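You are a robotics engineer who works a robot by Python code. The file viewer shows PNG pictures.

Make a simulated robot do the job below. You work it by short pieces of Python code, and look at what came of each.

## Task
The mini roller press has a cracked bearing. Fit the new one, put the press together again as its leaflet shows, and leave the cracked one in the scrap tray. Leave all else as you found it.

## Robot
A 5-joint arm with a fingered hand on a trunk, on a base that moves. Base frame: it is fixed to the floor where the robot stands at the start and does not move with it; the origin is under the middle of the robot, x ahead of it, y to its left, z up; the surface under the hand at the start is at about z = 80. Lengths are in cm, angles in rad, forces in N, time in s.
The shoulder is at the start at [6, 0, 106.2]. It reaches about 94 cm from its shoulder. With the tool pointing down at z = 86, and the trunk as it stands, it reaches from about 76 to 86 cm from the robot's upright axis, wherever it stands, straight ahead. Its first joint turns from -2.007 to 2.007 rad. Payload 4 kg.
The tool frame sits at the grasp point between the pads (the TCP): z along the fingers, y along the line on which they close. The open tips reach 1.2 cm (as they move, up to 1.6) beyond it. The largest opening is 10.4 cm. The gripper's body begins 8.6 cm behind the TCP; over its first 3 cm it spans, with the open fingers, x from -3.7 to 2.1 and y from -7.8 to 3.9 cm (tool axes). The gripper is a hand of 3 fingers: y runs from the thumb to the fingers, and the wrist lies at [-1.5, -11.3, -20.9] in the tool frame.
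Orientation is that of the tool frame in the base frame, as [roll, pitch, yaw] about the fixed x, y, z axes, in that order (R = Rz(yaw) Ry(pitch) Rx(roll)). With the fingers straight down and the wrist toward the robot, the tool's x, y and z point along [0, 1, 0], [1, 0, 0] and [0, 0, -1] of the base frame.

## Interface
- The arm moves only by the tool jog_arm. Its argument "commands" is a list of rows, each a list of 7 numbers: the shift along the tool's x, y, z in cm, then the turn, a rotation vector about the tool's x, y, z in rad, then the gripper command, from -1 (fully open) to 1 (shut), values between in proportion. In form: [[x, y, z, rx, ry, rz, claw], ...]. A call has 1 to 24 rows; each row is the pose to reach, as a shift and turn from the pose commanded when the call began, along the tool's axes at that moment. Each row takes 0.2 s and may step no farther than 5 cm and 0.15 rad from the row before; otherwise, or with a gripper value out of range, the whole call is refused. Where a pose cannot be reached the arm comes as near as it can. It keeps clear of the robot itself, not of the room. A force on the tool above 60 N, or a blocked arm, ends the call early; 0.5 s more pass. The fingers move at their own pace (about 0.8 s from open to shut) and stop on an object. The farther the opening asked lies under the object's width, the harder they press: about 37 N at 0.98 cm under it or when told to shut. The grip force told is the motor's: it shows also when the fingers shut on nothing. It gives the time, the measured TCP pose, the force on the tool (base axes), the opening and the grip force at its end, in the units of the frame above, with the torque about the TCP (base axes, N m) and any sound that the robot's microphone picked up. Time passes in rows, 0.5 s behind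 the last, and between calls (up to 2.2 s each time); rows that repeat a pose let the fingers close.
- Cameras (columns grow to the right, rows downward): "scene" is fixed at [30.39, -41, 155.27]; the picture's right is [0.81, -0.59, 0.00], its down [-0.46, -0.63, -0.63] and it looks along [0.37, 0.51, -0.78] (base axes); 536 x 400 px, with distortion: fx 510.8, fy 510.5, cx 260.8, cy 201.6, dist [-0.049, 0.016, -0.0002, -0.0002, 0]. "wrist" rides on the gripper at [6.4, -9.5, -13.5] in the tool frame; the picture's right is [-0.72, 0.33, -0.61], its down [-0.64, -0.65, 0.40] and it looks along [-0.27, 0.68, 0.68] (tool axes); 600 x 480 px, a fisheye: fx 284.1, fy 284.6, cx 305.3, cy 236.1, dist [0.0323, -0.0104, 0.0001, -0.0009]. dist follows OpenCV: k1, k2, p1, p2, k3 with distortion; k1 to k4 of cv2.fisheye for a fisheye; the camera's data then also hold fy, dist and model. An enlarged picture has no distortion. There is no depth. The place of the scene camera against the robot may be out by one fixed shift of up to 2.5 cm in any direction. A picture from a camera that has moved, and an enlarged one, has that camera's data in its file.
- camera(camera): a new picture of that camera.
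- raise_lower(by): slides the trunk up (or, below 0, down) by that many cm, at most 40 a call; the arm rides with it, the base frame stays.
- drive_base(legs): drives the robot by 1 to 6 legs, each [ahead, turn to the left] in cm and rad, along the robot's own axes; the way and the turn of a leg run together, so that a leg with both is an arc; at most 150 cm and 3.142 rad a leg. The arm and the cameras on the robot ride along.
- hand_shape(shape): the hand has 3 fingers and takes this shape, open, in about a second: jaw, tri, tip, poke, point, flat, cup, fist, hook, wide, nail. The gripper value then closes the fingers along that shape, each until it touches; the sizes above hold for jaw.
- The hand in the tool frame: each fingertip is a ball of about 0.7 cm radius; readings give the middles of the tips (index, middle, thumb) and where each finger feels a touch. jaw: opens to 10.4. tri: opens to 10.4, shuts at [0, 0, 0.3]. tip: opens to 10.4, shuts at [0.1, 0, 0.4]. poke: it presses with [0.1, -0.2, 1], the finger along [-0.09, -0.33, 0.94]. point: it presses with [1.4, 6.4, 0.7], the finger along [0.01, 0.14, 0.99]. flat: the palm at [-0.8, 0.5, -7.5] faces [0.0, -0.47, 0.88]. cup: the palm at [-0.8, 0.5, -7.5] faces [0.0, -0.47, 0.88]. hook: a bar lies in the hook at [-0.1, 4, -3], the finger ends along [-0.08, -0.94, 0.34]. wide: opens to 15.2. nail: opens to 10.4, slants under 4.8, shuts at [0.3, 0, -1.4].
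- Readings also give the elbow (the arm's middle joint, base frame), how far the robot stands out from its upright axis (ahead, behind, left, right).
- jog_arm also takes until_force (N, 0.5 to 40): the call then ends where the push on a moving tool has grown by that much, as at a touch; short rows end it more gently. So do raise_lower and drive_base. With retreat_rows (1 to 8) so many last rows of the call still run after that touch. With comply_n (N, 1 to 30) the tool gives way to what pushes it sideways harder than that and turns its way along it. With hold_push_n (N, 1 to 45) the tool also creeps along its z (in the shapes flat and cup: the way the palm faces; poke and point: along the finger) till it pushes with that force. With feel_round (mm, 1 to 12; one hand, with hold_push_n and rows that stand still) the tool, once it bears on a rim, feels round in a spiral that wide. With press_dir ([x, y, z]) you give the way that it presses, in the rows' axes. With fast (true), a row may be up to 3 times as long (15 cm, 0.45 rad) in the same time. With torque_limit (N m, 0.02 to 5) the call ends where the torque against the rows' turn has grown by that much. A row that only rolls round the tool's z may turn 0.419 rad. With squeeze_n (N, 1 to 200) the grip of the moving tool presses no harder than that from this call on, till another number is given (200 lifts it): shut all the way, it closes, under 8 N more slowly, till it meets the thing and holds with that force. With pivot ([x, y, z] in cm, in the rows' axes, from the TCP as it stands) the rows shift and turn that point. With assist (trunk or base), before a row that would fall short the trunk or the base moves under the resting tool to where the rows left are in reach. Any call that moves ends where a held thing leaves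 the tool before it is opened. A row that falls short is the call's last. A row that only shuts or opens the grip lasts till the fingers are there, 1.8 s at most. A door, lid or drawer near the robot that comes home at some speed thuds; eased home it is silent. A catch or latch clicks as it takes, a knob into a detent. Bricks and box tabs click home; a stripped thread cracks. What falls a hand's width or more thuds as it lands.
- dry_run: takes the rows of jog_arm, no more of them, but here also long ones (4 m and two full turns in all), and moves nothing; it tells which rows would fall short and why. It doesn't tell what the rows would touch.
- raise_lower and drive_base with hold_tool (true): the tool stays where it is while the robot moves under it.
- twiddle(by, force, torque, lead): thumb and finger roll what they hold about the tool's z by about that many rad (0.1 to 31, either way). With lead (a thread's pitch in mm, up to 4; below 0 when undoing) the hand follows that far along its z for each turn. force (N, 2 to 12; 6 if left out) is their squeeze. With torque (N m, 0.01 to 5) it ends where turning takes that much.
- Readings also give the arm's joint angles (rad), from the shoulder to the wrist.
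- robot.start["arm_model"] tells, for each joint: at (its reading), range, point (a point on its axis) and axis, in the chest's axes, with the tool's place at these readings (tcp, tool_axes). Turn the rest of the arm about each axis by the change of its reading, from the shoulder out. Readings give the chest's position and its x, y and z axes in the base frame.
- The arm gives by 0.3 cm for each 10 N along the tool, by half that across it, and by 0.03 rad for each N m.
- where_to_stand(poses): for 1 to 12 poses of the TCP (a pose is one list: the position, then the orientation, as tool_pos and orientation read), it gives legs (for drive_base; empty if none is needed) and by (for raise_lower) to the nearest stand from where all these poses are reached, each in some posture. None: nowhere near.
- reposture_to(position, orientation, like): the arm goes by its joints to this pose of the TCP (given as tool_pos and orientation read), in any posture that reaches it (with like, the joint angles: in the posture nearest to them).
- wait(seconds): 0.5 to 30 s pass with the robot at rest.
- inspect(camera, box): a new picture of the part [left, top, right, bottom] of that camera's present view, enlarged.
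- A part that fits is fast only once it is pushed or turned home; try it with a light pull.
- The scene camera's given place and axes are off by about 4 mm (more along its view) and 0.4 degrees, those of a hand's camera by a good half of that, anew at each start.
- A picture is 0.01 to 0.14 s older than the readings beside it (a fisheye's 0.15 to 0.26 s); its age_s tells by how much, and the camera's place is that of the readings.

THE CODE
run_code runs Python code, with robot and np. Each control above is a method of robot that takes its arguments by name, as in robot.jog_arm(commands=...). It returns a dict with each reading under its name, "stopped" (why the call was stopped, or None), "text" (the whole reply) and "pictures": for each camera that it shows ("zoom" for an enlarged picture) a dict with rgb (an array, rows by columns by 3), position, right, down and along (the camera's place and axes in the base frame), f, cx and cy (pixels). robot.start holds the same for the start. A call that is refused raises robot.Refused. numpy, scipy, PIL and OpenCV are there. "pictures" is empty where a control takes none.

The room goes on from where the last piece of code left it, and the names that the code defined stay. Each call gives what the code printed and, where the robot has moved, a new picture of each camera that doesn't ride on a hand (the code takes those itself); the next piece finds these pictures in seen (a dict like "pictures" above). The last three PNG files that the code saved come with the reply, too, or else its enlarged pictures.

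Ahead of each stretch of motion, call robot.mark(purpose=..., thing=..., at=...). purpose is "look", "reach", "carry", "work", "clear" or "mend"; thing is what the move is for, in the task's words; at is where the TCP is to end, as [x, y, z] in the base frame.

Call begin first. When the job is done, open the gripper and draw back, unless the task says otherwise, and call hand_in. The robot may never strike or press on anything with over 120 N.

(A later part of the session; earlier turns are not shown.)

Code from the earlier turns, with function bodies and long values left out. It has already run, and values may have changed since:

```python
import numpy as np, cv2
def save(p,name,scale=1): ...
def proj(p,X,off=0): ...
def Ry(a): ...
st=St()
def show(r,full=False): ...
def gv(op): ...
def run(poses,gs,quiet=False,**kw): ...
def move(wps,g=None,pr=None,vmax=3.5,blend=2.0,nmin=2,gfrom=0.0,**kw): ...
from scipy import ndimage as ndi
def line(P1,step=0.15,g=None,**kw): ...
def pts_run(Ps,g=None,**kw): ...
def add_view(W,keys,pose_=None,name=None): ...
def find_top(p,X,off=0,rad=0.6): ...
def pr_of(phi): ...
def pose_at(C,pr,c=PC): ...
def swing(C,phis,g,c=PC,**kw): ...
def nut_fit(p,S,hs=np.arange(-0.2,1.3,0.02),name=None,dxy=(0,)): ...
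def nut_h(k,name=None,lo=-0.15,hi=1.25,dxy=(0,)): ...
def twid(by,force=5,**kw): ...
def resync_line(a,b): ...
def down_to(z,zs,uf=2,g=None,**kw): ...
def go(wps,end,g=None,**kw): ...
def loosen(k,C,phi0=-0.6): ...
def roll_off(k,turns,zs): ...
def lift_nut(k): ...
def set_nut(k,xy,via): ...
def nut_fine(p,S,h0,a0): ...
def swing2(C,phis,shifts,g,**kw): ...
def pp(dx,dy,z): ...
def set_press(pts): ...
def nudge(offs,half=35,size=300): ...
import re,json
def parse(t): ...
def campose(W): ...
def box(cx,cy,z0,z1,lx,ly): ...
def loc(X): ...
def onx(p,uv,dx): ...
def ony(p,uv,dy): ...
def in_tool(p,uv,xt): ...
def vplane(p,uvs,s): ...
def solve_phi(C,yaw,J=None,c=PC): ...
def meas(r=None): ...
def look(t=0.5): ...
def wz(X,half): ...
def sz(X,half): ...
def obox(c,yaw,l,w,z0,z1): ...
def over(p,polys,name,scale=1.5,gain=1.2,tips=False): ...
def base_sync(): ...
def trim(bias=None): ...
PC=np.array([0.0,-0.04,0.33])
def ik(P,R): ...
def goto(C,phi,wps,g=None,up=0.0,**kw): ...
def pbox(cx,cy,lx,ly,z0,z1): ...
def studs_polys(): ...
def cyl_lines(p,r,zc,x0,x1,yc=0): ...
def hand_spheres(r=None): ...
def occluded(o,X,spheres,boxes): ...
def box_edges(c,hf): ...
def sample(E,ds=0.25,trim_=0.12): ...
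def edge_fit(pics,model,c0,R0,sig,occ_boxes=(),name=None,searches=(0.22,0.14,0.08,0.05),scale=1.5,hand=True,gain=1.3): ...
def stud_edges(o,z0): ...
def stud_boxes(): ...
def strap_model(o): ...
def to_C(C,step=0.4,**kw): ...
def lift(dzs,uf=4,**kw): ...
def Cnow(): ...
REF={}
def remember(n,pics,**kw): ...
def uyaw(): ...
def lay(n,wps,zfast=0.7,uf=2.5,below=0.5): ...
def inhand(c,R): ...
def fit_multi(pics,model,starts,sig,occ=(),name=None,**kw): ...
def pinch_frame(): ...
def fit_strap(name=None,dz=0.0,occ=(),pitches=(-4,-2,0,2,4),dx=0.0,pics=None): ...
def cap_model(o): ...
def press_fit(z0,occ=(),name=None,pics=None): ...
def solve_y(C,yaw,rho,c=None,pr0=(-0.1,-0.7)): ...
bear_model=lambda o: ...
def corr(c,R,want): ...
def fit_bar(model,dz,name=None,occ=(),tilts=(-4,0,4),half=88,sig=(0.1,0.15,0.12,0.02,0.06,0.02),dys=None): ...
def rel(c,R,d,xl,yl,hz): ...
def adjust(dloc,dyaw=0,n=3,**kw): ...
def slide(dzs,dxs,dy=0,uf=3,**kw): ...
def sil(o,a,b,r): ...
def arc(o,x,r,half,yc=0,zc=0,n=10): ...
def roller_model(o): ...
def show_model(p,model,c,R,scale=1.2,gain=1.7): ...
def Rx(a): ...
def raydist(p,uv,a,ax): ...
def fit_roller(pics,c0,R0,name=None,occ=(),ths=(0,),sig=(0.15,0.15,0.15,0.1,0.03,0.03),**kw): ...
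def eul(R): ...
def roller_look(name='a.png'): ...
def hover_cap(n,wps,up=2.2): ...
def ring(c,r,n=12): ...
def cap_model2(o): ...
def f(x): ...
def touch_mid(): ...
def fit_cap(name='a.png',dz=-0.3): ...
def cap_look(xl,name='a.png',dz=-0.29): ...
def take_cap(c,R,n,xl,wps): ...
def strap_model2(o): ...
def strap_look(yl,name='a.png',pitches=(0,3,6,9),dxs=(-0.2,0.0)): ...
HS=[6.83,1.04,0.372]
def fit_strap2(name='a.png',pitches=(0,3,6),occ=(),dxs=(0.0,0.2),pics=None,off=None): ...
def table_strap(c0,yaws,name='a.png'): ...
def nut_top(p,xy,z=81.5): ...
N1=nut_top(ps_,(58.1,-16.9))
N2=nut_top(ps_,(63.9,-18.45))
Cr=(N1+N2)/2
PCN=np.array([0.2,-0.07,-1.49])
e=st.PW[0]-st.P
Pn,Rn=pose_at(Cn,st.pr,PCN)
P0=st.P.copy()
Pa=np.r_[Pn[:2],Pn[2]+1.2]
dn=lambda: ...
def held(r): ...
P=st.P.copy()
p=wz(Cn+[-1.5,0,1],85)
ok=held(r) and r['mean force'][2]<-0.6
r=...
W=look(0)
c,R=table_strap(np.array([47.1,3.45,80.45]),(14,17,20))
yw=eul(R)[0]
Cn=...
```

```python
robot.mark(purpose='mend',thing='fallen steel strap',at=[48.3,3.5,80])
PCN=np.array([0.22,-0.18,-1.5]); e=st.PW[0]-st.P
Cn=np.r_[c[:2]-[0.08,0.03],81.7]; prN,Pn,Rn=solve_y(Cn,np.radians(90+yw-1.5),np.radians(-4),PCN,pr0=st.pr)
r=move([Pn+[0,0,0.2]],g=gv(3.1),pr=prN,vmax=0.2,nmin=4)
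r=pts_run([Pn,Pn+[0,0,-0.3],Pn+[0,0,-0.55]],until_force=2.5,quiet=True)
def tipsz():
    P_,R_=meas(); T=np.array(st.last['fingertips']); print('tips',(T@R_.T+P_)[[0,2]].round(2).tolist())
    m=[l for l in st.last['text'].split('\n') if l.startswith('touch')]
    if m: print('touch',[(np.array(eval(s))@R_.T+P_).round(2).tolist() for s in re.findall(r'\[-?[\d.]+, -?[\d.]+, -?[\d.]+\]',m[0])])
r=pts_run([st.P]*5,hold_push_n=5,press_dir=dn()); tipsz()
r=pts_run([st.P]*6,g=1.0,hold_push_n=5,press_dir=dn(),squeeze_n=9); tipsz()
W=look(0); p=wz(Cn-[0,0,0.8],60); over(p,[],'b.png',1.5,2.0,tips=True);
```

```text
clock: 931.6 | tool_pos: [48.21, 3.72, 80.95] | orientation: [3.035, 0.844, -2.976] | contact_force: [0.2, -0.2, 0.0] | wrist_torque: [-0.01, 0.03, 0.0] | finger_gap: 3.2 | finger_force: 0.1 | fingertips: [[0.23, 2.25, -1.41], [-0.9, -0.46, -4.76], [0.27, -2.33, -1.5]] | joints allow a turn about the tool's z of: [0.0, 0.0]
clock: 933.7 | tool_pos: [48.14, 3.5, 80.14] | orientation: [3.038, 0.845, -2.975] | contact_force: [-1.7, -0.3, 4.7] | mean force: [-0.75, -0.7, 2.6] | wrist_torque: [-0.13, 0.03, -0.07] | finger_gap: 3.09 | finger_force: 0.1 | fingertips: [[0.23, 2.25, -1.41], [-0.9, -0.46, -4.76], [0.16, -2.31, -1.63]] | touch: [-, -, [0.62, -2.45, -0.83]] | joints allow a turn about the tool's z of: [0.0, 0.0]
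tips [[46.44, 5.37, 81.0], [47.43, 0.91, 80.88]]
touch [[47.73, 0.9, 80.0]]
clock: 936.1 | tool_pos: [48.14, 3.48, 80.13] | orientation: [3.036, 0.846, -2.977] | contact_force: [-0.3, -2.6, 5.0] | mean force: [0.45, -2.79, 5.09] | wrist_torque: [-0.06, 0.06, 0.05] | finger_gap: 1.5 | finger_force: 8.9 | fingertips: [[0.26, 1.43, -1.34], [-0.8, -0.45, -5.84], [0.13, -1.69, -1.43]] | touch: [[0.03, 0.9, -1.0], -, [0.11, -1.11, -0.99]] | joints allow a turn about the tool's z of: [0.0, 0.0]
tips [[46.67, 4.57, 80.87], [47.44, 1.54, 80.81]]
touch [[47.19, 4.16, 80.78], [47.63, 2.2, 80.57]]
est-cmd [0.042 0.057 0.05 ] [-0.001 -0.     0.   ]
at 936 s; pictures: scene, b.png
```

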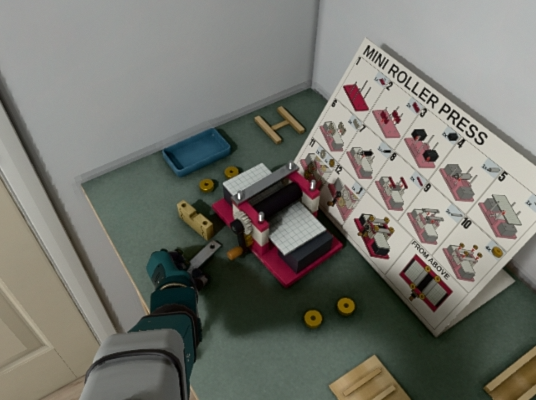

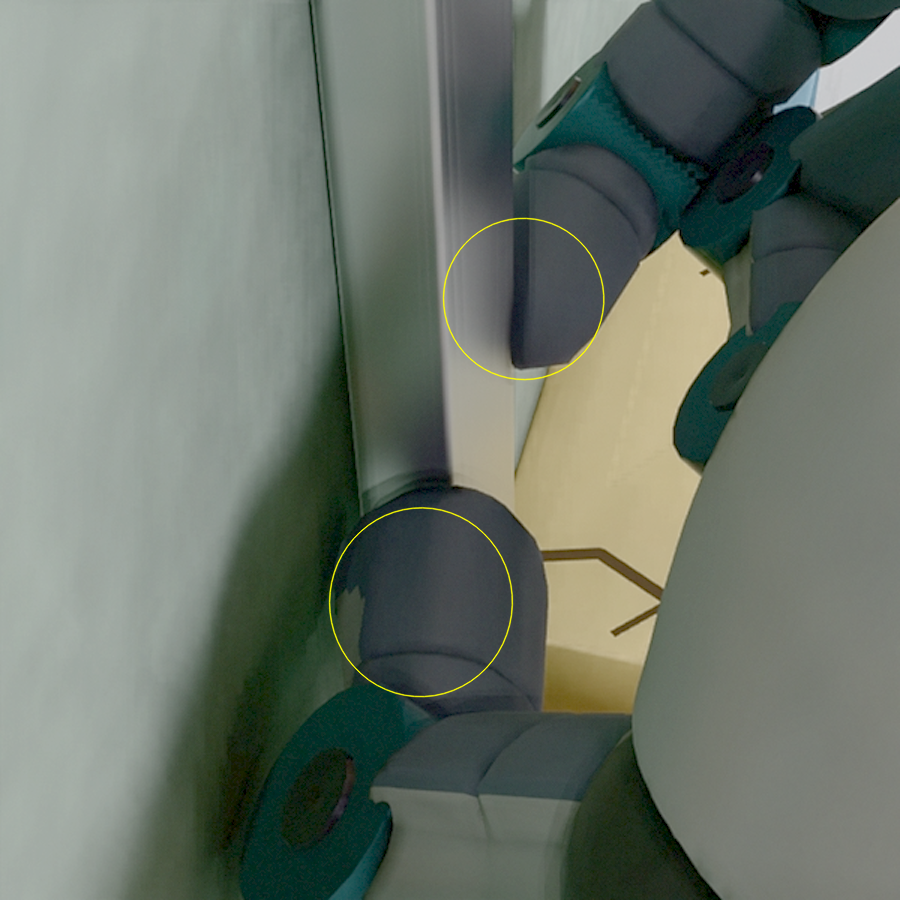

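```python
robot.mark(purpose='carry',thing='fallen steel strap',at=list(Cr))
P=st.P.copy(); r=pts_run([P+[0,0,dz] for dz in (0.5,1.1,1.1,1.1,1.1)]); tipsz()
W=look(0); p=wz(Cn+[-1.5,0,0],85); over(p,[],'b.png',1.5,2.0,tips=True)
ok=held(r) and r['mean force'][2]<-0.6; print(ok)
if ok:
    Pr=pose_at(Cr+[0.1,0,0.05],st.pr,PCN)[0]
    r=move([P+[-2.6,-1.0,1.7],[46,-8,P[2]+2.7],[51,-16.5,P[2]+3.1],Pr+[0,0,1.4],Pr+[0,0,0.5]],blend=2.5,vmax=3.3)
    if held(r):
        r=down_to(Pr[2]-0.5,Pr[2]+0.3,uf=3); print(st.P+st.R@PCN)
W=look(); save(W,'w.png',1.4)
```

```text
clock: 937.6 | tool_pos: [48.32, 3.59, 80.85] | orientation: [3.036, 0.846, -2.977] | contact_force: [0.2, 0.5, -0.2] | mean force: [-0.02, -0.21, -0.28] | wrist_torque: [0.01, 0.0, 0.02] | finger_gap: 0.45 | finger_force: 7.8 | fingertips: [[0.33, 0.55, -1.58], [-0.88, -0.36, -5.74], [0.25, -0.98, -1.84]] | joints allow a turn about the tool's z of: [0.0, 0.0] | stopped in row 5: the held thing left the tool; the commanded pose is now the measured one
tips [[46.76, 3.76, 81.74], [46.99, 2.23, 81.87]]
est-cmd [0.034 0.029 0.065] [-0. -0.  0.]
False
est-cmd [0.034 0.029 0.061] [-0.     0.001  0.001]
at 938 s; pictures: scene, b.png, w.png
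```

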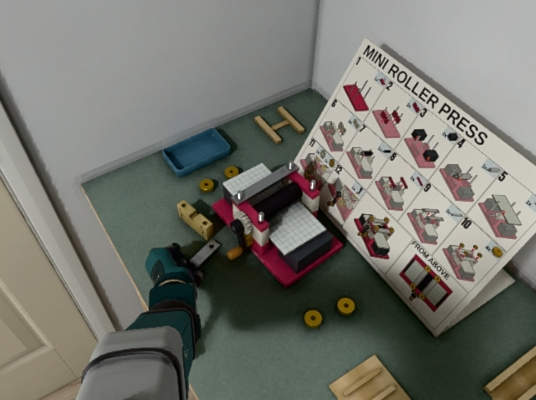

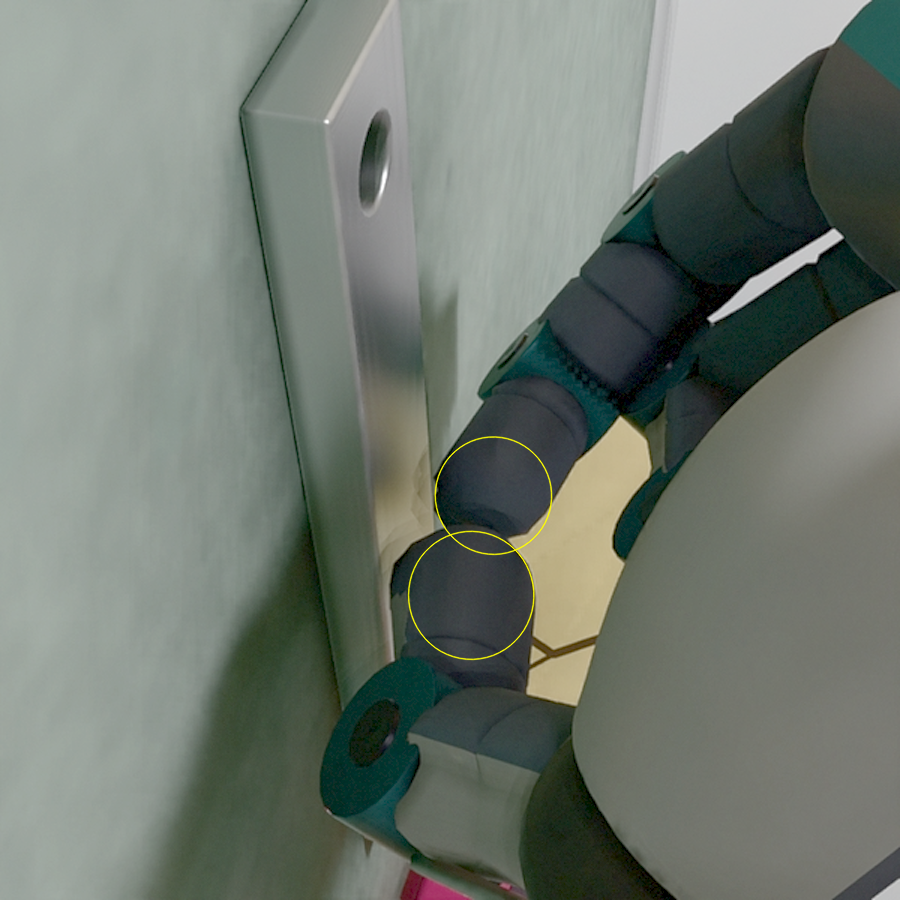

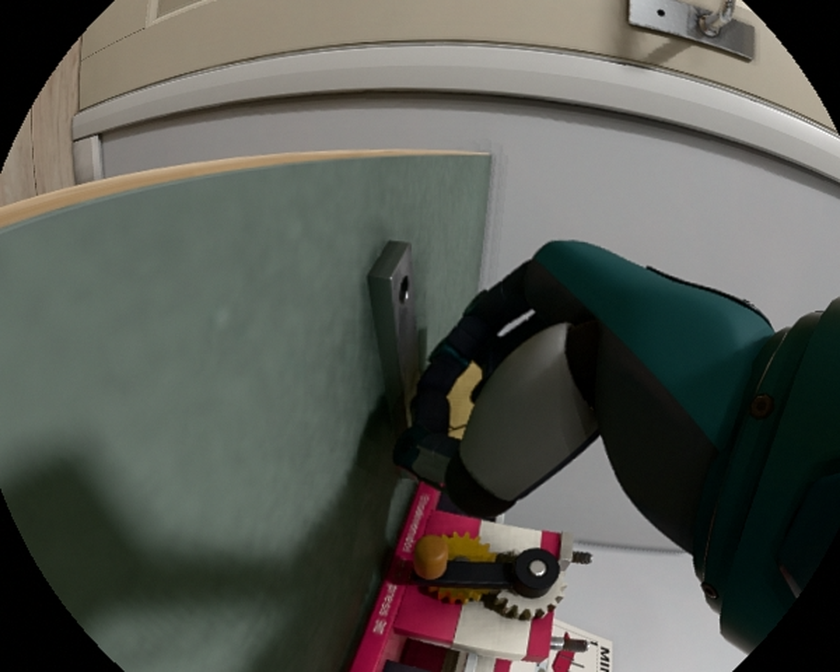

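```python
W=look(0); c,R=table_strap(np.array([47.15,3.15,80.45]),(12,15,18))
def edge_pts(p,ys,z=80.03):
    im=p['rgb'].astype(float); out=[]
    for y in ys:
        xs=np.arange(-1,1,0.02)+37.32+0.066*y; uv=proj(p,np.stack([xs,0*xs+y,0*xs+z],1))
        v=np.stack([ndi.map_coordinates(im[...,k],[uv[:,1],uv[:,0]],order=1) for k in range(3)],1)
        s=(v[:,0]-v[:,1])/(v.sum(1)+1); dd=np.diff(ndi.gaussian_filter1d(s,3)); j=np.argmin(dd); out.append((y,round(xs[j]+0.01,2),round(xs[j]+0.01-0.066*y,2),round(float(dd[j]*1e3),1)))
    return out
p=sz([38.5,20,80],70); print(edge_pts(p,(12,15,18,21,24,27)))
p=REF['press_open']['pics'][0]
p=REF['roller_hover2']['pics'][0]; print(edge_pts(p,(-27,-26,-25,-12,-8,-4,0,4)))
p=REF['roller_park_up']['pics'][0]; print(edge_pts(p,(-28,-26,-12,-8,-4,0,4)))
```

```text
est-cmd [0.034 0.029 0.061] [-0.     0.001  0.001]
fit shift [-0.236 -0.163  0.076] turn deg [-0.054  0.062 -2.147] n 189 mad 0.010 sd [0.022 0.022 0.018] [0.161 0.12  0.177]
[47.074  3.27  80.526] [15.853  0.061 -0.055] 103.90686342479745 (array([-1.505, -0.058, -0.225]), array([-0.056,  0.06 ,  1.917]))
[(12, np.float64(38.18), np.float64(37.39), -10.4), (15, np.float64(38.38), np.float64(37.39), -9.8), (18, np.float64(38.58), np.float64(37.39), -9.1), (21, np.float64(38.78), np.float64(37.39), -9.5), (24, np.float64(38.97), np.float64(37.39), -9.4), (27, np.float64(39.17), np.float64(37.39), -9.1)]
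[(-27, np.float64(35.57), np.float64(37.35), -12.9), (-26, np.float64(35.63), np.float64(37.35), -11.9), (-25, np.float64(35.7), np.float64(37.35), -12.5), (-12, np.float64(36.54), np.float64(37.33), -10.5), (-8, np.float64(36.8), np.float64(37.33), -10.3), (-4, np.float64(37.09), np.float64(37.35), -9.4), (0, np.float64(37.33), np.float64(37.33), -8.2), (4, np.float64(37.57), np.float64(37.31), -8.2)]
[(-28, np.float64(35.6), np.float64(37.45), -11.8), (-26, np.float64(35.73), np.float64(37.45), -11.8), (-12, np.float64(36.64), np.float64(37.43), -10.5), (-8, np.float64(36.9), np.float64(37.43), -9.9), (-4, np.float64(37.15), np.float64(37.41), -9.1), (0, np.float64(36.33), np.float64(36.33), 0.0), (4, np.float64(36.59), np.float64(36.33), 0.0)]
at 938 s; pictures: a.png
```

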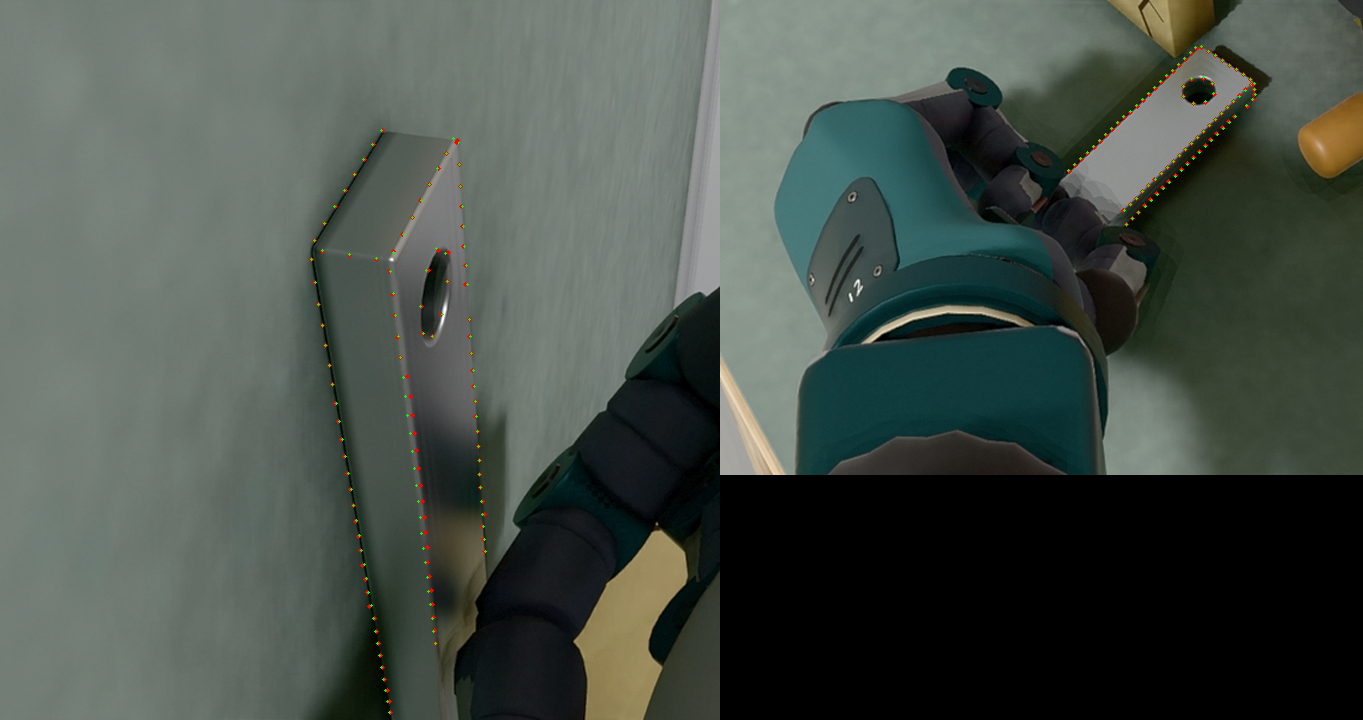

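```python
cS=c.copy(); yS=np.radians(eul(R)[0]); ax=np.array([np.cos(yS),np.sin(yS),0])
robot.mark(purpose='mend',thing='fallen steel strap',at=[38.8,1,81])
C=cS+0.3*ax-[0.07,0.05,0]; C[2]=83.3; ph=solve_phi(C,yS+np.pi/2-0.02,c=PC)[0]
r=goto(C,ph,[],vmax=0.9,nmin=3,quiet=True)
r=robot.hand_shape(shape='tip'); st.last=r; st.g=-1.0
r=pts_run([st.P+[0,0,-dz] for dz in (0.2,0.5,0.9,1.3,1.6)],g=gv(3.0),quiet=True)
C[2]=80.86; r=to_C(C,step=0.25,until_force=2.5); print(Cnow())
r=pts_run([st.P]*4,g=1.0,squeeze_n=4); tipsz()
if held(r):
    C0=Cnow(); ts=[0.3,0.9,1.8,2.8,3.8,4.8,5.8,6.7,7.5,8.1,8.5,8.75]; poses=[]
    for t in ts:
        Ci=C0-ax*t+[0,0,0.1*min(1,t/6)]; ph=solve_phi(Ci,yS+np.pi/2-0.02,c=PC)[0]; poses.append(pose_at(Ci,pr_of(ph),PC))
    r=run(poses,[1.0]*len(ts)); 
    if not r['stopped']: st.phi=ph; st.pr=pr_of(ph)
    print(np.degrees(ph))
W=look(); save(W,'w.png',1.4)
```

```text
clock: 943.2 | tool_pos: [46.86, 3.3, 81.21] | orientation: [3.137, 0.792, -2.885] | contact_force: [-0.1, -0.1, 0.7] | wrist_torque: [0.03, -0.01, -0.02] | finger_gap: 2.82 | finger_force: 0.2 | fingertips: [[-0.06, 2.2, 0.41], [-0.88, -0.5, -4.7], [-0.06, -2.31, 0.33]] | joints allow a turn about the tool's z of: [0.0, 0.0]
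[47.292  3.302 80.86 ]
clock: 944.8 | tool_pos: [46.87, 3.3, 81.21] | orientation: [-3.141, 0.792, -2.881] | contact_force: [-0.8, -0.4, 0.5] | mean force: [0.3, -0.08, 0.56] | wrist_torque: [0.03, 0.01, 0.0] | finger_gap: 1.58 | finger_force: 3.9 | fingertips: [[0.1, 1.44, 0.43], [-0.93, -0.35, -5.47], [-0.05, -1.54, 0.3]] | touch: [[0.07, 0.93, 0.4], -, [0.13, -0.99, 0.43]] | joints allow a turn about the tool's z of: [0.0, 0.0]
tips [[46.74, 4.78, 80.85], [47.52, 1.9, 81.05]]
touch [[46.87, 4.28, 80.89], [47.34, 2.42, 80.83]]
clock: 947.6 | tool_pos: [38.6, 0.81, 81.17] | orientation: [3.141, 0.642, -2.881] | contact_force: [1.3, 0.4, 0.7] | wrist_torque: [0.03, -0.02, -0.04] | finger_gap: 1.57 | finger_force: 4.6 | fingertips: [[0.09, 1.59, 0.32], [-0.83, -0.32, -5.59], [-0.05, -1.54, 0.3]] | touch: [[0.08, 1.11, 0.53], -, [0.08, -0.87, 0.47]] | joints allow a turn about the tool's z of: [0.0, 0.0]
38.29352163259106
est-cmd [-0.016  0.009  0.017] [ 0.001 -0.003  0.003]
at 948 s; pictures: scene, w.png
```

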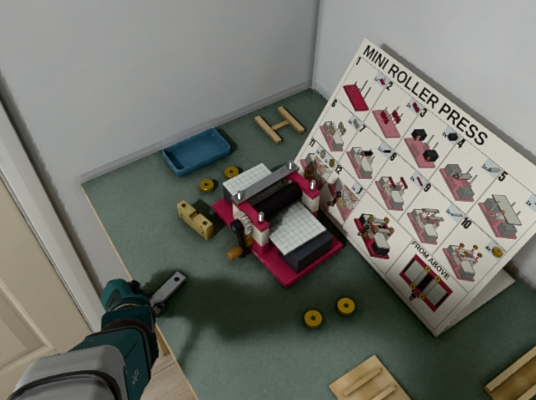

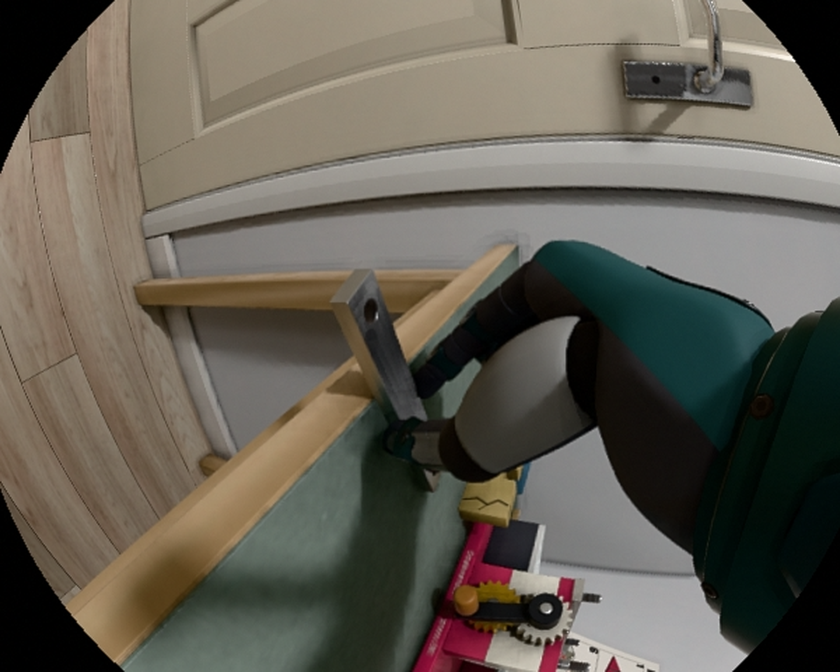

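```python
c,R=table_strap(np.array([38.7,0.9,80.45]),(12,15,18))
print('margin',c[0]-(37.38+0.066*c[1])); show(st.last)
p=wz(c,80); print(edge_pts(p,(-6,-5,-4,-3)))
E=np.array([[37.38+0.066*y,y,80.03] for y in (-8,8)])
over(p,[E,E-[0,0,3]]+obox(c,np.radians(eul(R)[0]),2*HS[0],2*HS[1],c[2]-HS[2],c[2]+HS[2]),'b.png',1.5,1.6,tips=True);
```

```text
fit shift [0.158 0.136 0.041] turn deg [-0.1    0.183  1.051] n 186 mad 0.024 sd [0.026 0.028 0.034] [0.167 0.143 0.163]
[38.624  1.02  80.491] [16.051  0.184 -0.099] 104.70735655198783 (array([-0.202,  0.156, -0.487]), array([-0.1  ,  0.183,  1.175]))
margin 1.1770361088042378
clock: 948.1 | tool_pos: [38.61, 0.81, 81.18] | orientation: [3.141, 0.642, -2.881] | contact_force: [0.5, 0.4, 1.0] | mean force: [0.13, 0.39, 0.48] | wrist_torque: [0.02, -0.03, 0.01] | finger_gap: 1.57 | finger_force: 3.6 | fingertips: [[0.09, 1.59, 0.32], [-0.83, -0.32, -5.59], [-0.05, -1.54, 0.3]] | touch: [[0.15, 1.11, 0.41], -, [0.12, -0.94, 0.49]]
[(-6, np.float64(36.95), np.float64(37.35), -14.5), (-5, np.float64(37.02), np.float64(37.35), -14.6), (-4, np.float64(37.09), np.float64(37.35), -14.8), (-3, np.float64(37.15), np.float64(37.35), -14.5)]
at 948 s; pictures: a.png, b.png
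```

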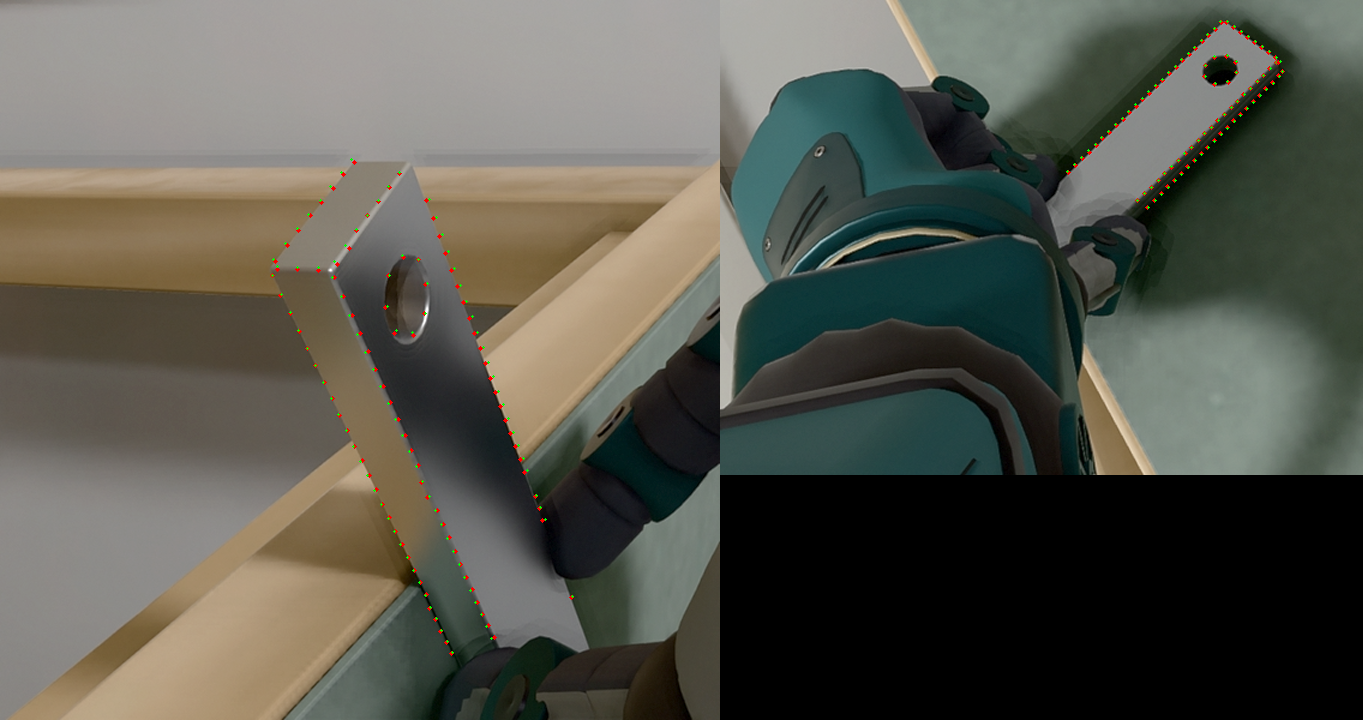

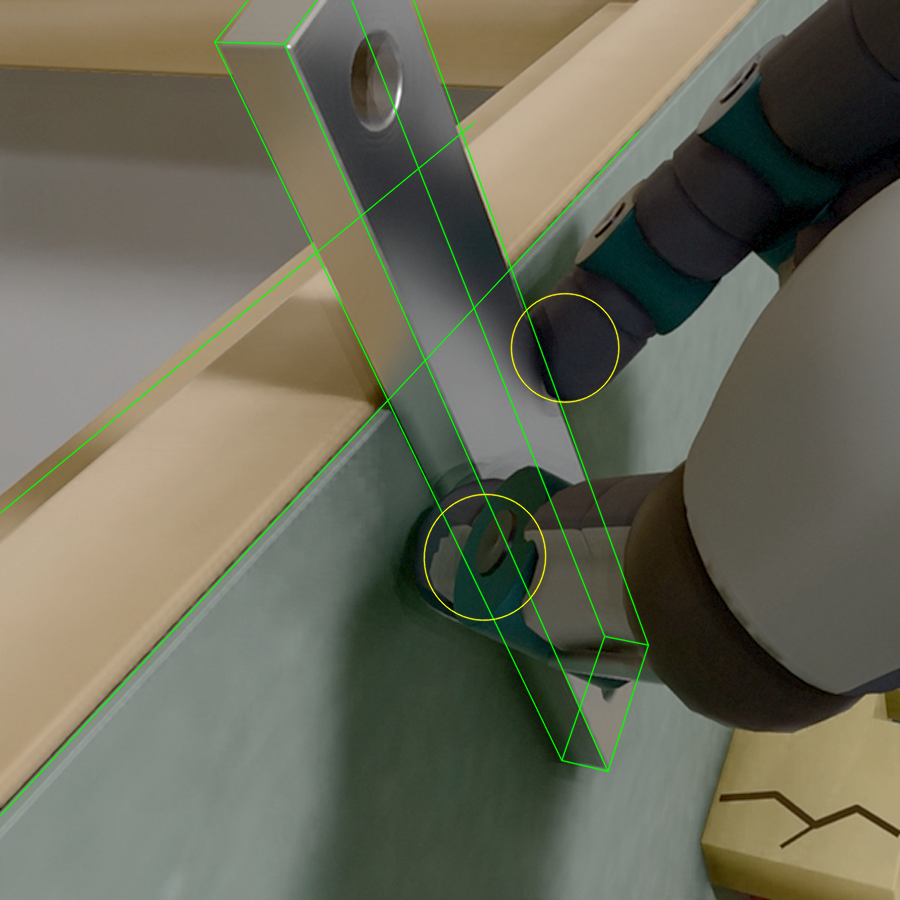

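```python
yS=np.radians(eul(R)[0]); ax=np.array([np.cos(yS),np.sin(yS),0]); nx=np.array([-ax[1],ax[0],0])
C0=Cnow(); o,_=inhand(c,R)
r=to_C(C0-0.2*ax,step=0.1,quiet=True)
r=pts_run([st.P]*2,g=gv(2.6),quiet=True)
cC=C0-0.2*ax+o[0]*ax+0.1*nx      # strap's middle in the command frame
poses=[]
for t in (0.2,0.5,0.8,1.0):
    Ci=cC-2.62*ax*t+[0,0,0.05]; ph=solve_phi(Ci,yS+np.pi/2,c=PC)[0]; poses.append(pose_at(Ci,pr_of(ph),PC))
robot.mark(purpose='reach',thing='fallen steel strap',at=list(poses[-1][0]))
r=run(poses,[st.g]*4,quiet=True); st.phi=ph; st.pr=pr_of(ph); print(np.degrees(ph))
z0=st.P[2]; r=down_to(z0-0.68,z0,uf=2); print(z0-st.P[2]); tipsz()
W=look(); c,R=table_strap(np.array([38.45,0.95,80.45]),(13,16,19)); print('margin',c[0]-(37.38+0.066*c[1]))
p=wz(Cnow(),80); over(p,[E],'b.png',1.5,1.6,tips=True);
```

```text
37.560947489035975
clock: 953.8 | tool_pos: [35.67, 0.04, 80.73] | orientation: [-3.141, 0.621, -2.856] | contact_force: [-0.7, -0.8, 1.3] | wrist_torque: [-0.03, -0.04, -0.02] | finger_gap: 2.62 | finger_force: 0.1 | fingertips: [[0.04, 1.96, 0.4], [-0.92, -0.4, -4.82], [0.01, -2.06, 0.34]] | touch: [-, -, [-0.42, -2.23, 1.24]] | joints allow a turn about the tool's z of: [0.0, 0.0] | stopped in row 6: the force on the tool changed by as much as was asked; the commanded pose now lies on the row's line, as far along as the tool got
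0.5578221867289272
tips [[35.29, 2.0, 80.37], [36.41, -1.86, 80.44]]
touch [[37.3, -1.78, 79.96]]
est-cmd [-0.043 -0.024  0.01 ] [ 0.    -0.003  0.004]
fit shift [0.239 0.303 0.023] turn deg [-0.095  0.158  0.098] n 217 mad 0.018 sd [0.021 0.016 0.021] [0.165 0.12  0.127]
[38.486  0.963 80.473] [16.098  0.158 -0.095] 106.05079195260866 (array([2.71 , 0.058, 0.011]), array([-0.095,  0.158, -0.169]))
margin 1.0427122063264065
at 954 s; pictures: scene, a.png, b.png
```

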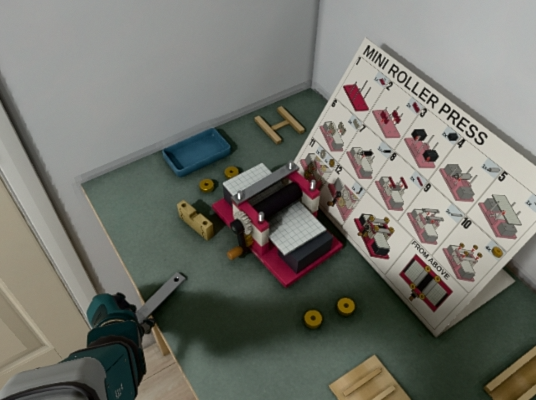

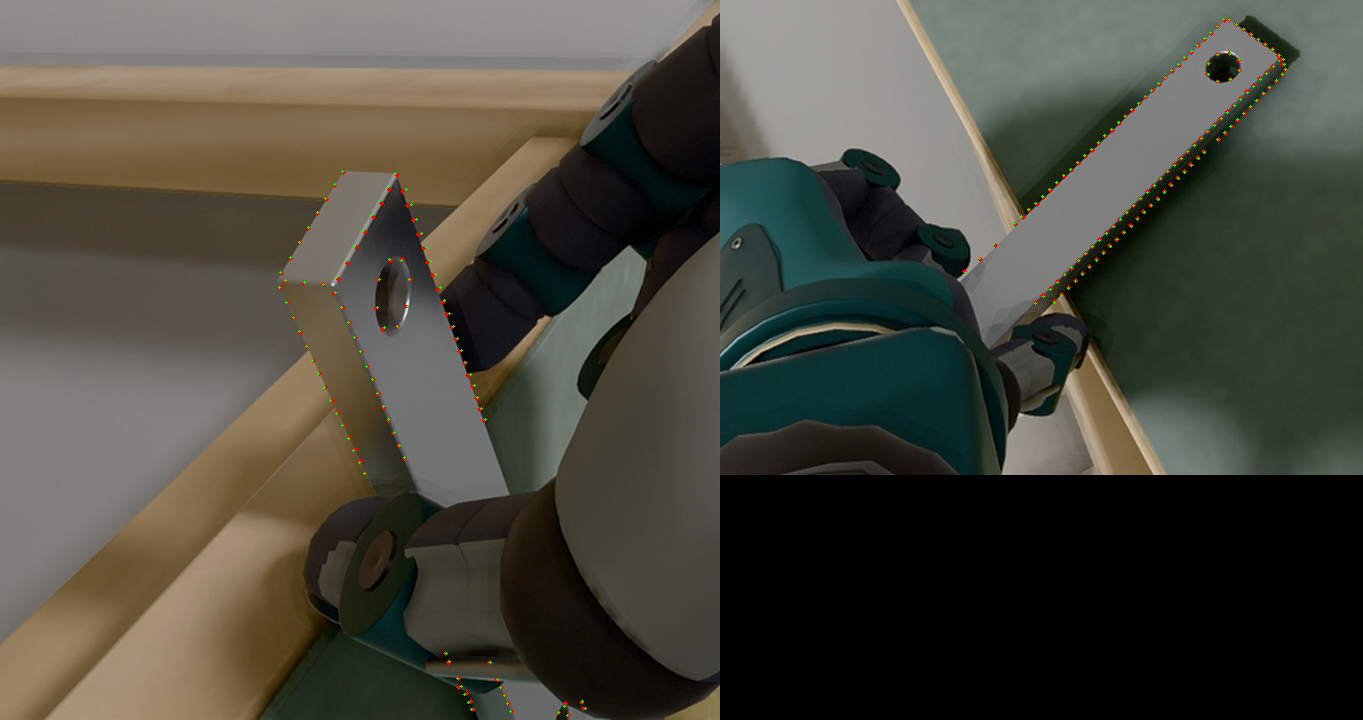

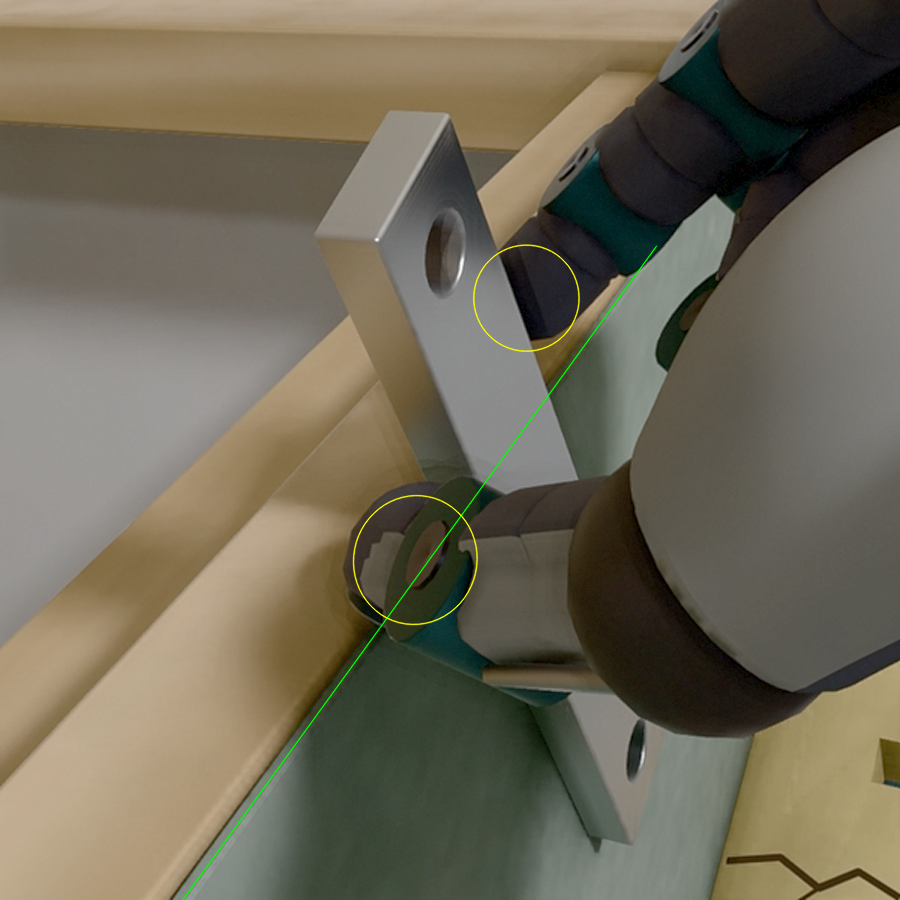

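```python
r=pts_run([st.P+[-0.03,0,0.02]]*4,g=1.0,squeeze_n=24); tipsz()
def hang(name='a.png',pitches=(-4,0,4,8,12,16,20),dx=2.7):
    Cc,F=pinch_frame()
    pics=[wz(Cc+F@[-2.2,0,0],62),wz(Cc+F@[7,0,-0.5],45)]
    c,R=fit_multi(pics,strap_model2,[(Cc+F@Ry(np.radians(a))@[dx,0.03,dz],F@Ry(np.radians(a))) for a in pitches for dz in (0,-0.15)],[0.15,0.06,0.15,0.05,0.04,0.025],(),name=name,scale=1.2,searches=(0.35,0.2,0.12,0.07,0.05))
    o,a=inhand(c,R); print('in hand',o,a,'pinch on strap',R.T@(Cc-c),'clock',st.last['clock']); return c,R,o,a
if held(r):
    robot.mark(purpose='carry',thing='fallen steel strap',at=list(Cr))
    P=st.P.copy(); r=pts_run([P+[0,0,0.35],P+[0.1,0,0.9],P+[0.8,0,1.5],P+[2.2,0,1.8],P+[3.5,0,1.9]]); 
    W=look(0.5); c,R,o,a=hang(); show(st.last)
```

```text
clock: 955.9 | tool_pos: [35.66, 0.06, 80.7] | orientation: [-3.141, 0.621, -2.856] | contact_force: [0.0, 0.5, -0.6] | mean force: [0.02, -0.27, 0.25] | wrist_torque: [0.02, -0.03, 0.03] | finger_gap: 1.45 | finger_force: 24.2 | fingertips: [[0.02, 1.43, 0.45], [-0.92, -0.24, -5.44], [0.04, -1.4, 0.29]] | touch: [[0.04, 1.04, 0.41], -, [0.01, -0.95, 0.24]] | joints allow a turn about the tool's z of: [0.0, 0.0]
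tips [[35.47, 1.51, 80.32], [36.17, -1.23, 80.44]]
touch [[35.55, 1.13, 80.35], [36.04, -0.8, 80.5]]
clock: 957.4 | tool_pos: [39.18, 0.24, 82.66] | orientation: [3.141, 0.614, -2.913] | contact_force: [0.6, 0.1, -1.2] | wrist_torque: [-0.01, 0.04, -0.01] | finger_gap: 1.45 | finger_force: 24.0 | fingertips: [[0.02, 1.43, 0.45], [-0.86, -0.2, -5.89], [0.04, -1.4, 0.29]] | touch: [[0.13, 1.0, 0.35], -, [0.1, -1.01, 0.26]] | joints allow a turn about the tool's z of: [0.0, 0.0]
est-cmd [-0.048  0.059  0.056] [-0.001  0.004 -0.   ]
fit shift [-0.106  0.059 -0.133] turn deg [-1.91   3.685 -0.294] n 146 mad 0.012 sd [0.073 0.045 0.027] [0.487 0.118 0.25 ]
in hand [ 2.551  0.089 -0.493] [-1.929 11.685 -0.16 ] pinch on strap [-2.597 -0.104 -0.037] clock 957.9
clock: 957.9 | tool_pos: [39.18, 0.22, 82.68] | orientation: [3.141, 0.614, -2.913] | contact_force: [-0.1, 0.0, -1.6] | mean force: [0.39, -0.26, -0.99] | wrist_torque: [0.0, 0.05, 0.02] | finger_gap: 1.45 | finger_force: 24.4 | fingertips: [[0.02, 1.43, 0.45], [-0.86, -0.2, -5.89], [0.04, -1.4, 0.29]] | touch: [[0.13, 1.0, 0.43], -, [0.03, -1.0, 0.27]]
at 958 s; pictures: scene, a.png
```

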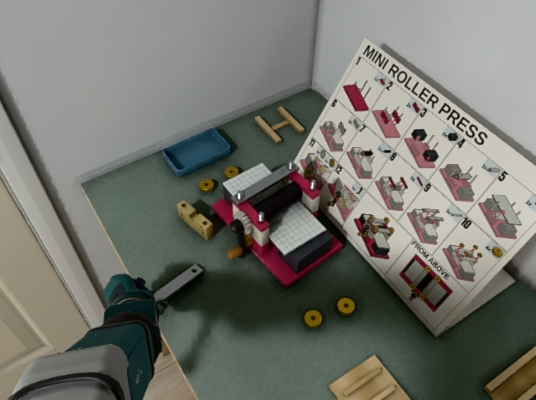

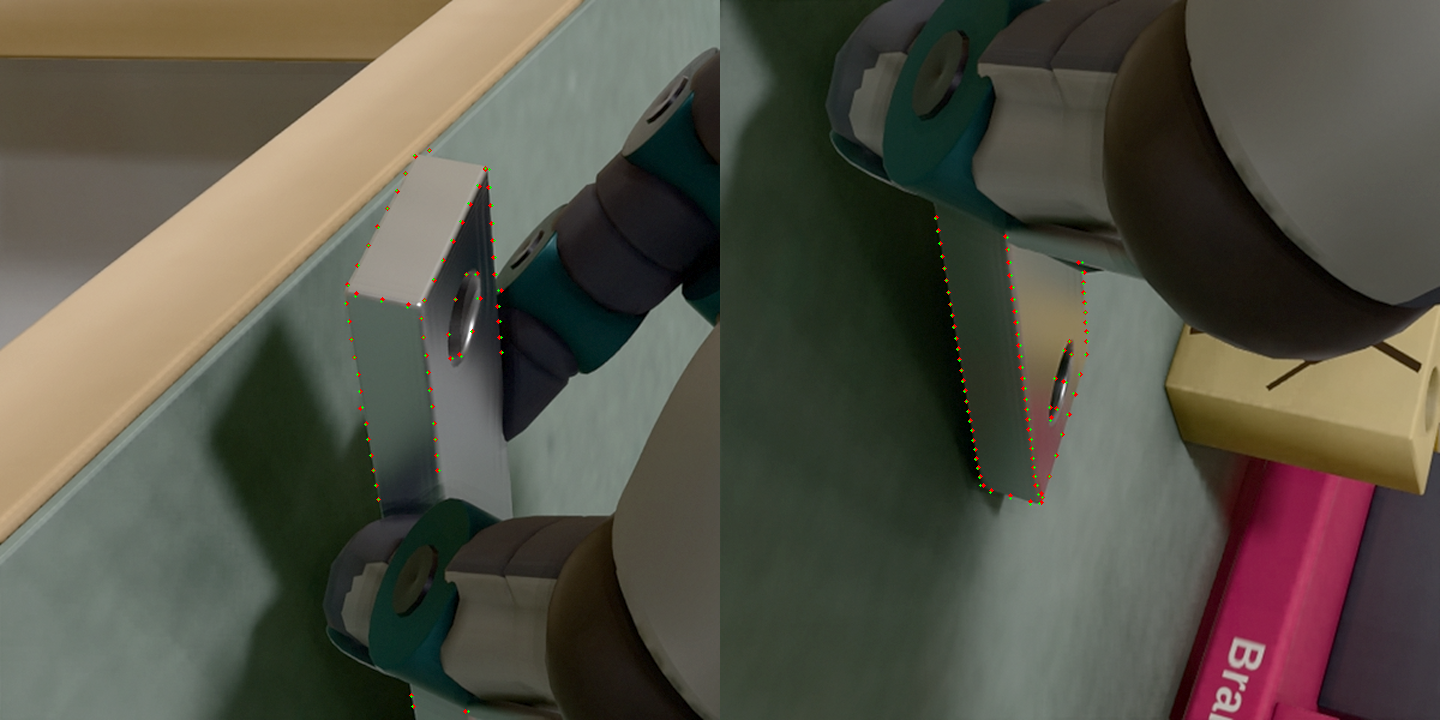

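```python
p=sz([60,-18,80],125)
M=(N1+N2)/2
def rampC(xy,th): return np.array([xy[0],xy[1],80.05+0.37*np.cos(th)+9.43*np.sin(th)])
way=[(39.4,0.3),(41,-8),(43,-16),(46.5,-21.3),(53,-21.6),(60.3,-21.2),(60.9,-17.8)]
L=[]
for xy in way:
    Ci=rampC(xy,np.radians(26)); P_,R_=pose_at(Ci,pr_of(np.radians(39)),PC); u=np.arctan2(R_[1,1],R_[0,1])-np.pi/2
    a_=np.array([np.cos(u),np.sin(u),0]); L+=obox(Ci+a_*(8.3/2),u,8.3,2.08,80.05,80.06)[:1]; print(xy,np.degrees(u).round(1),(Ci+8.3*a_)[:2],ik(P_,R_)[0])
over(p,L,'a.png',1.8,1.4);
```

```text
(39.4, 0.3) 14.8 [47.423  2.426] [-0.812  0.737  1.778 -0.259 -0.907]
(41, -8) 10.1 [49.171 -6.543] [-0.729  0.618  2.028 -0.39  -0.907]
(43, -16) 4.1 [ 51.279 -15.41 ] [-0.624  0.528  2.222 -0.494 -0.907]
(46.5, -21.3) -2.5 [ 54.792 -21.661] [-0.509  0.502  2.281 -0.526 -0.907]
(53, -21.6) -7.7 [ 61.226 -22.708] [-0.419  0.572  2.128 -0.443 -0.907]
(60.3, -21.2) -12.0 [ 68.418 -22.93 ] [-0.343  0.673  1.913 -0.329 -0.907]
(60.9, -17.8) -10.0 [ 69.073 -19.245] [-0.378  0.721  1.813 -0.277 -0.907]
at 958 s; pictures: a.png
```

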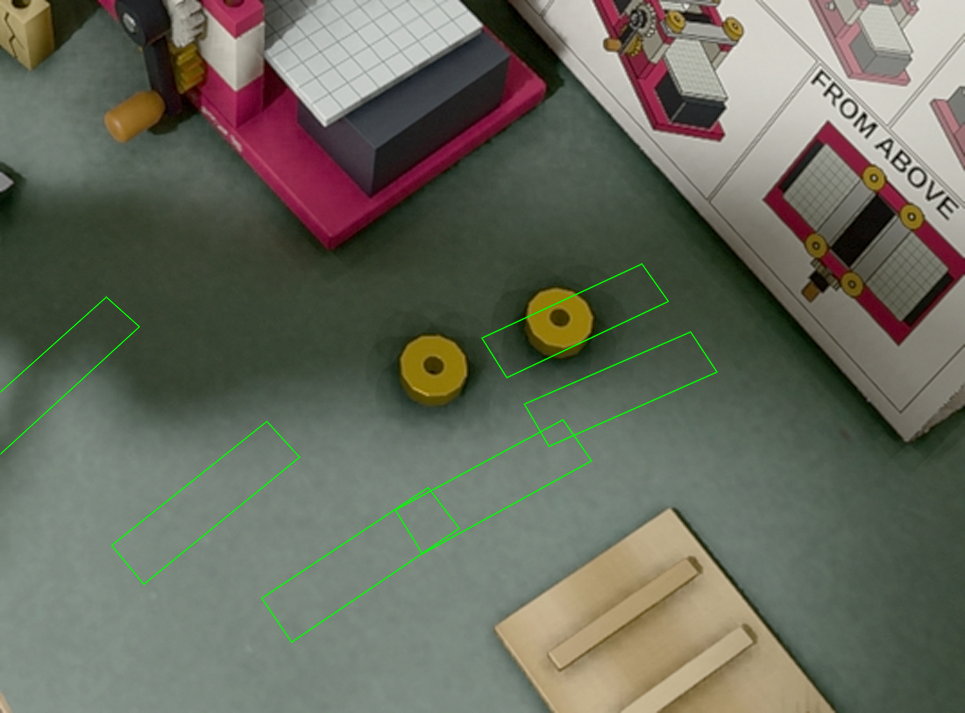

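```python
TH=np.radians(26); ph=np.radians(39); pr39=pr_of(ph)
Pw=lambda xy,th=TH: pose_at(rampC(xy,th),pr39,PC)[0]
r=move([Pw((41,-8),np.radians(20)),Pw((43,-16)),Pw((46.5,-21.4)),Pw((53,-21.6)),Pw((60.4,-21.2))],pr=pr39,blend=2.0,vmax=2.2); st.phi=ph
if held(r):
    P0=st.P.copy(); r=line(Pw((60.9,-17.85)),step=0.45,until_force=4)
    if r['stopped']: resync_line(P0,Pw((60.9,-17.85)))
W=look(); c,R,o,a=hang(pitches=(22,26,30),dx=2.6); save(W,'w.png',1.4); print(c,eul(R))
```

```text
clock: 962.9 | tool_pos: [60.14, -21.02, 84.69] | orientation: [3.14, 0.657, 2.931] | contact_force: [-0.5, -0.2, -0.8] | wrist_torque: [0.01, 0.02, 0.02] | finger_gap: 1.44 | finger_force: 23.6 | fingertips: [[-0.03, 1.43, 0.45], [-0.86, -0.2, -5.89], [0.26, -1.4, 0.35]] | touch: [[0.14, 1.01, 0.33], -, [0.01, -1.02, 0.26]] | joints allow a turn about the tool's z of: [0.0, 0.0]
clock: 965.7 | tool_pos: [60.67, -17.82, 84.93] | orientation: [-3.14, 0.656, 2.971] | contact_force: [1.2, 0.3, -1.1] | wrist_torque: [0.02, 0.04, -0.03] | finger_gap: 1.44 | finger_force: 24.1 | fingertips: [[-0.03, 1.43, 0.45], [-0.86, -0.2, -5.89], [-0.04, -1.38, 0.29]] | touch: [[-0.01, 0.99, 0.46], -, [0.0, -0.89, 0.27]] | joints allow a turn about the tool's z of: [0.0, 0.0]
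est-cmd [-0.051  0.03   0.147] [0.    0.001 0.002]
fit shift [0.029 0.015 0.229] turn deg [ 0.426 -0.894 -1.415] n 150 mad 0.006 sd [0.085 0.046 0.008] [0.379 0.074 0.309]
in hand [ 2.467  0.045 -0.912] [ 0.149 21.105 -1.478] pinch on strap [-2.628 -0.111 -0.037] clock 966.2
[ 63.286 -18.202  83.752] [-11.468  21.105  -0.133]
at 966 s; pictures: scene, a.png, w.png
```

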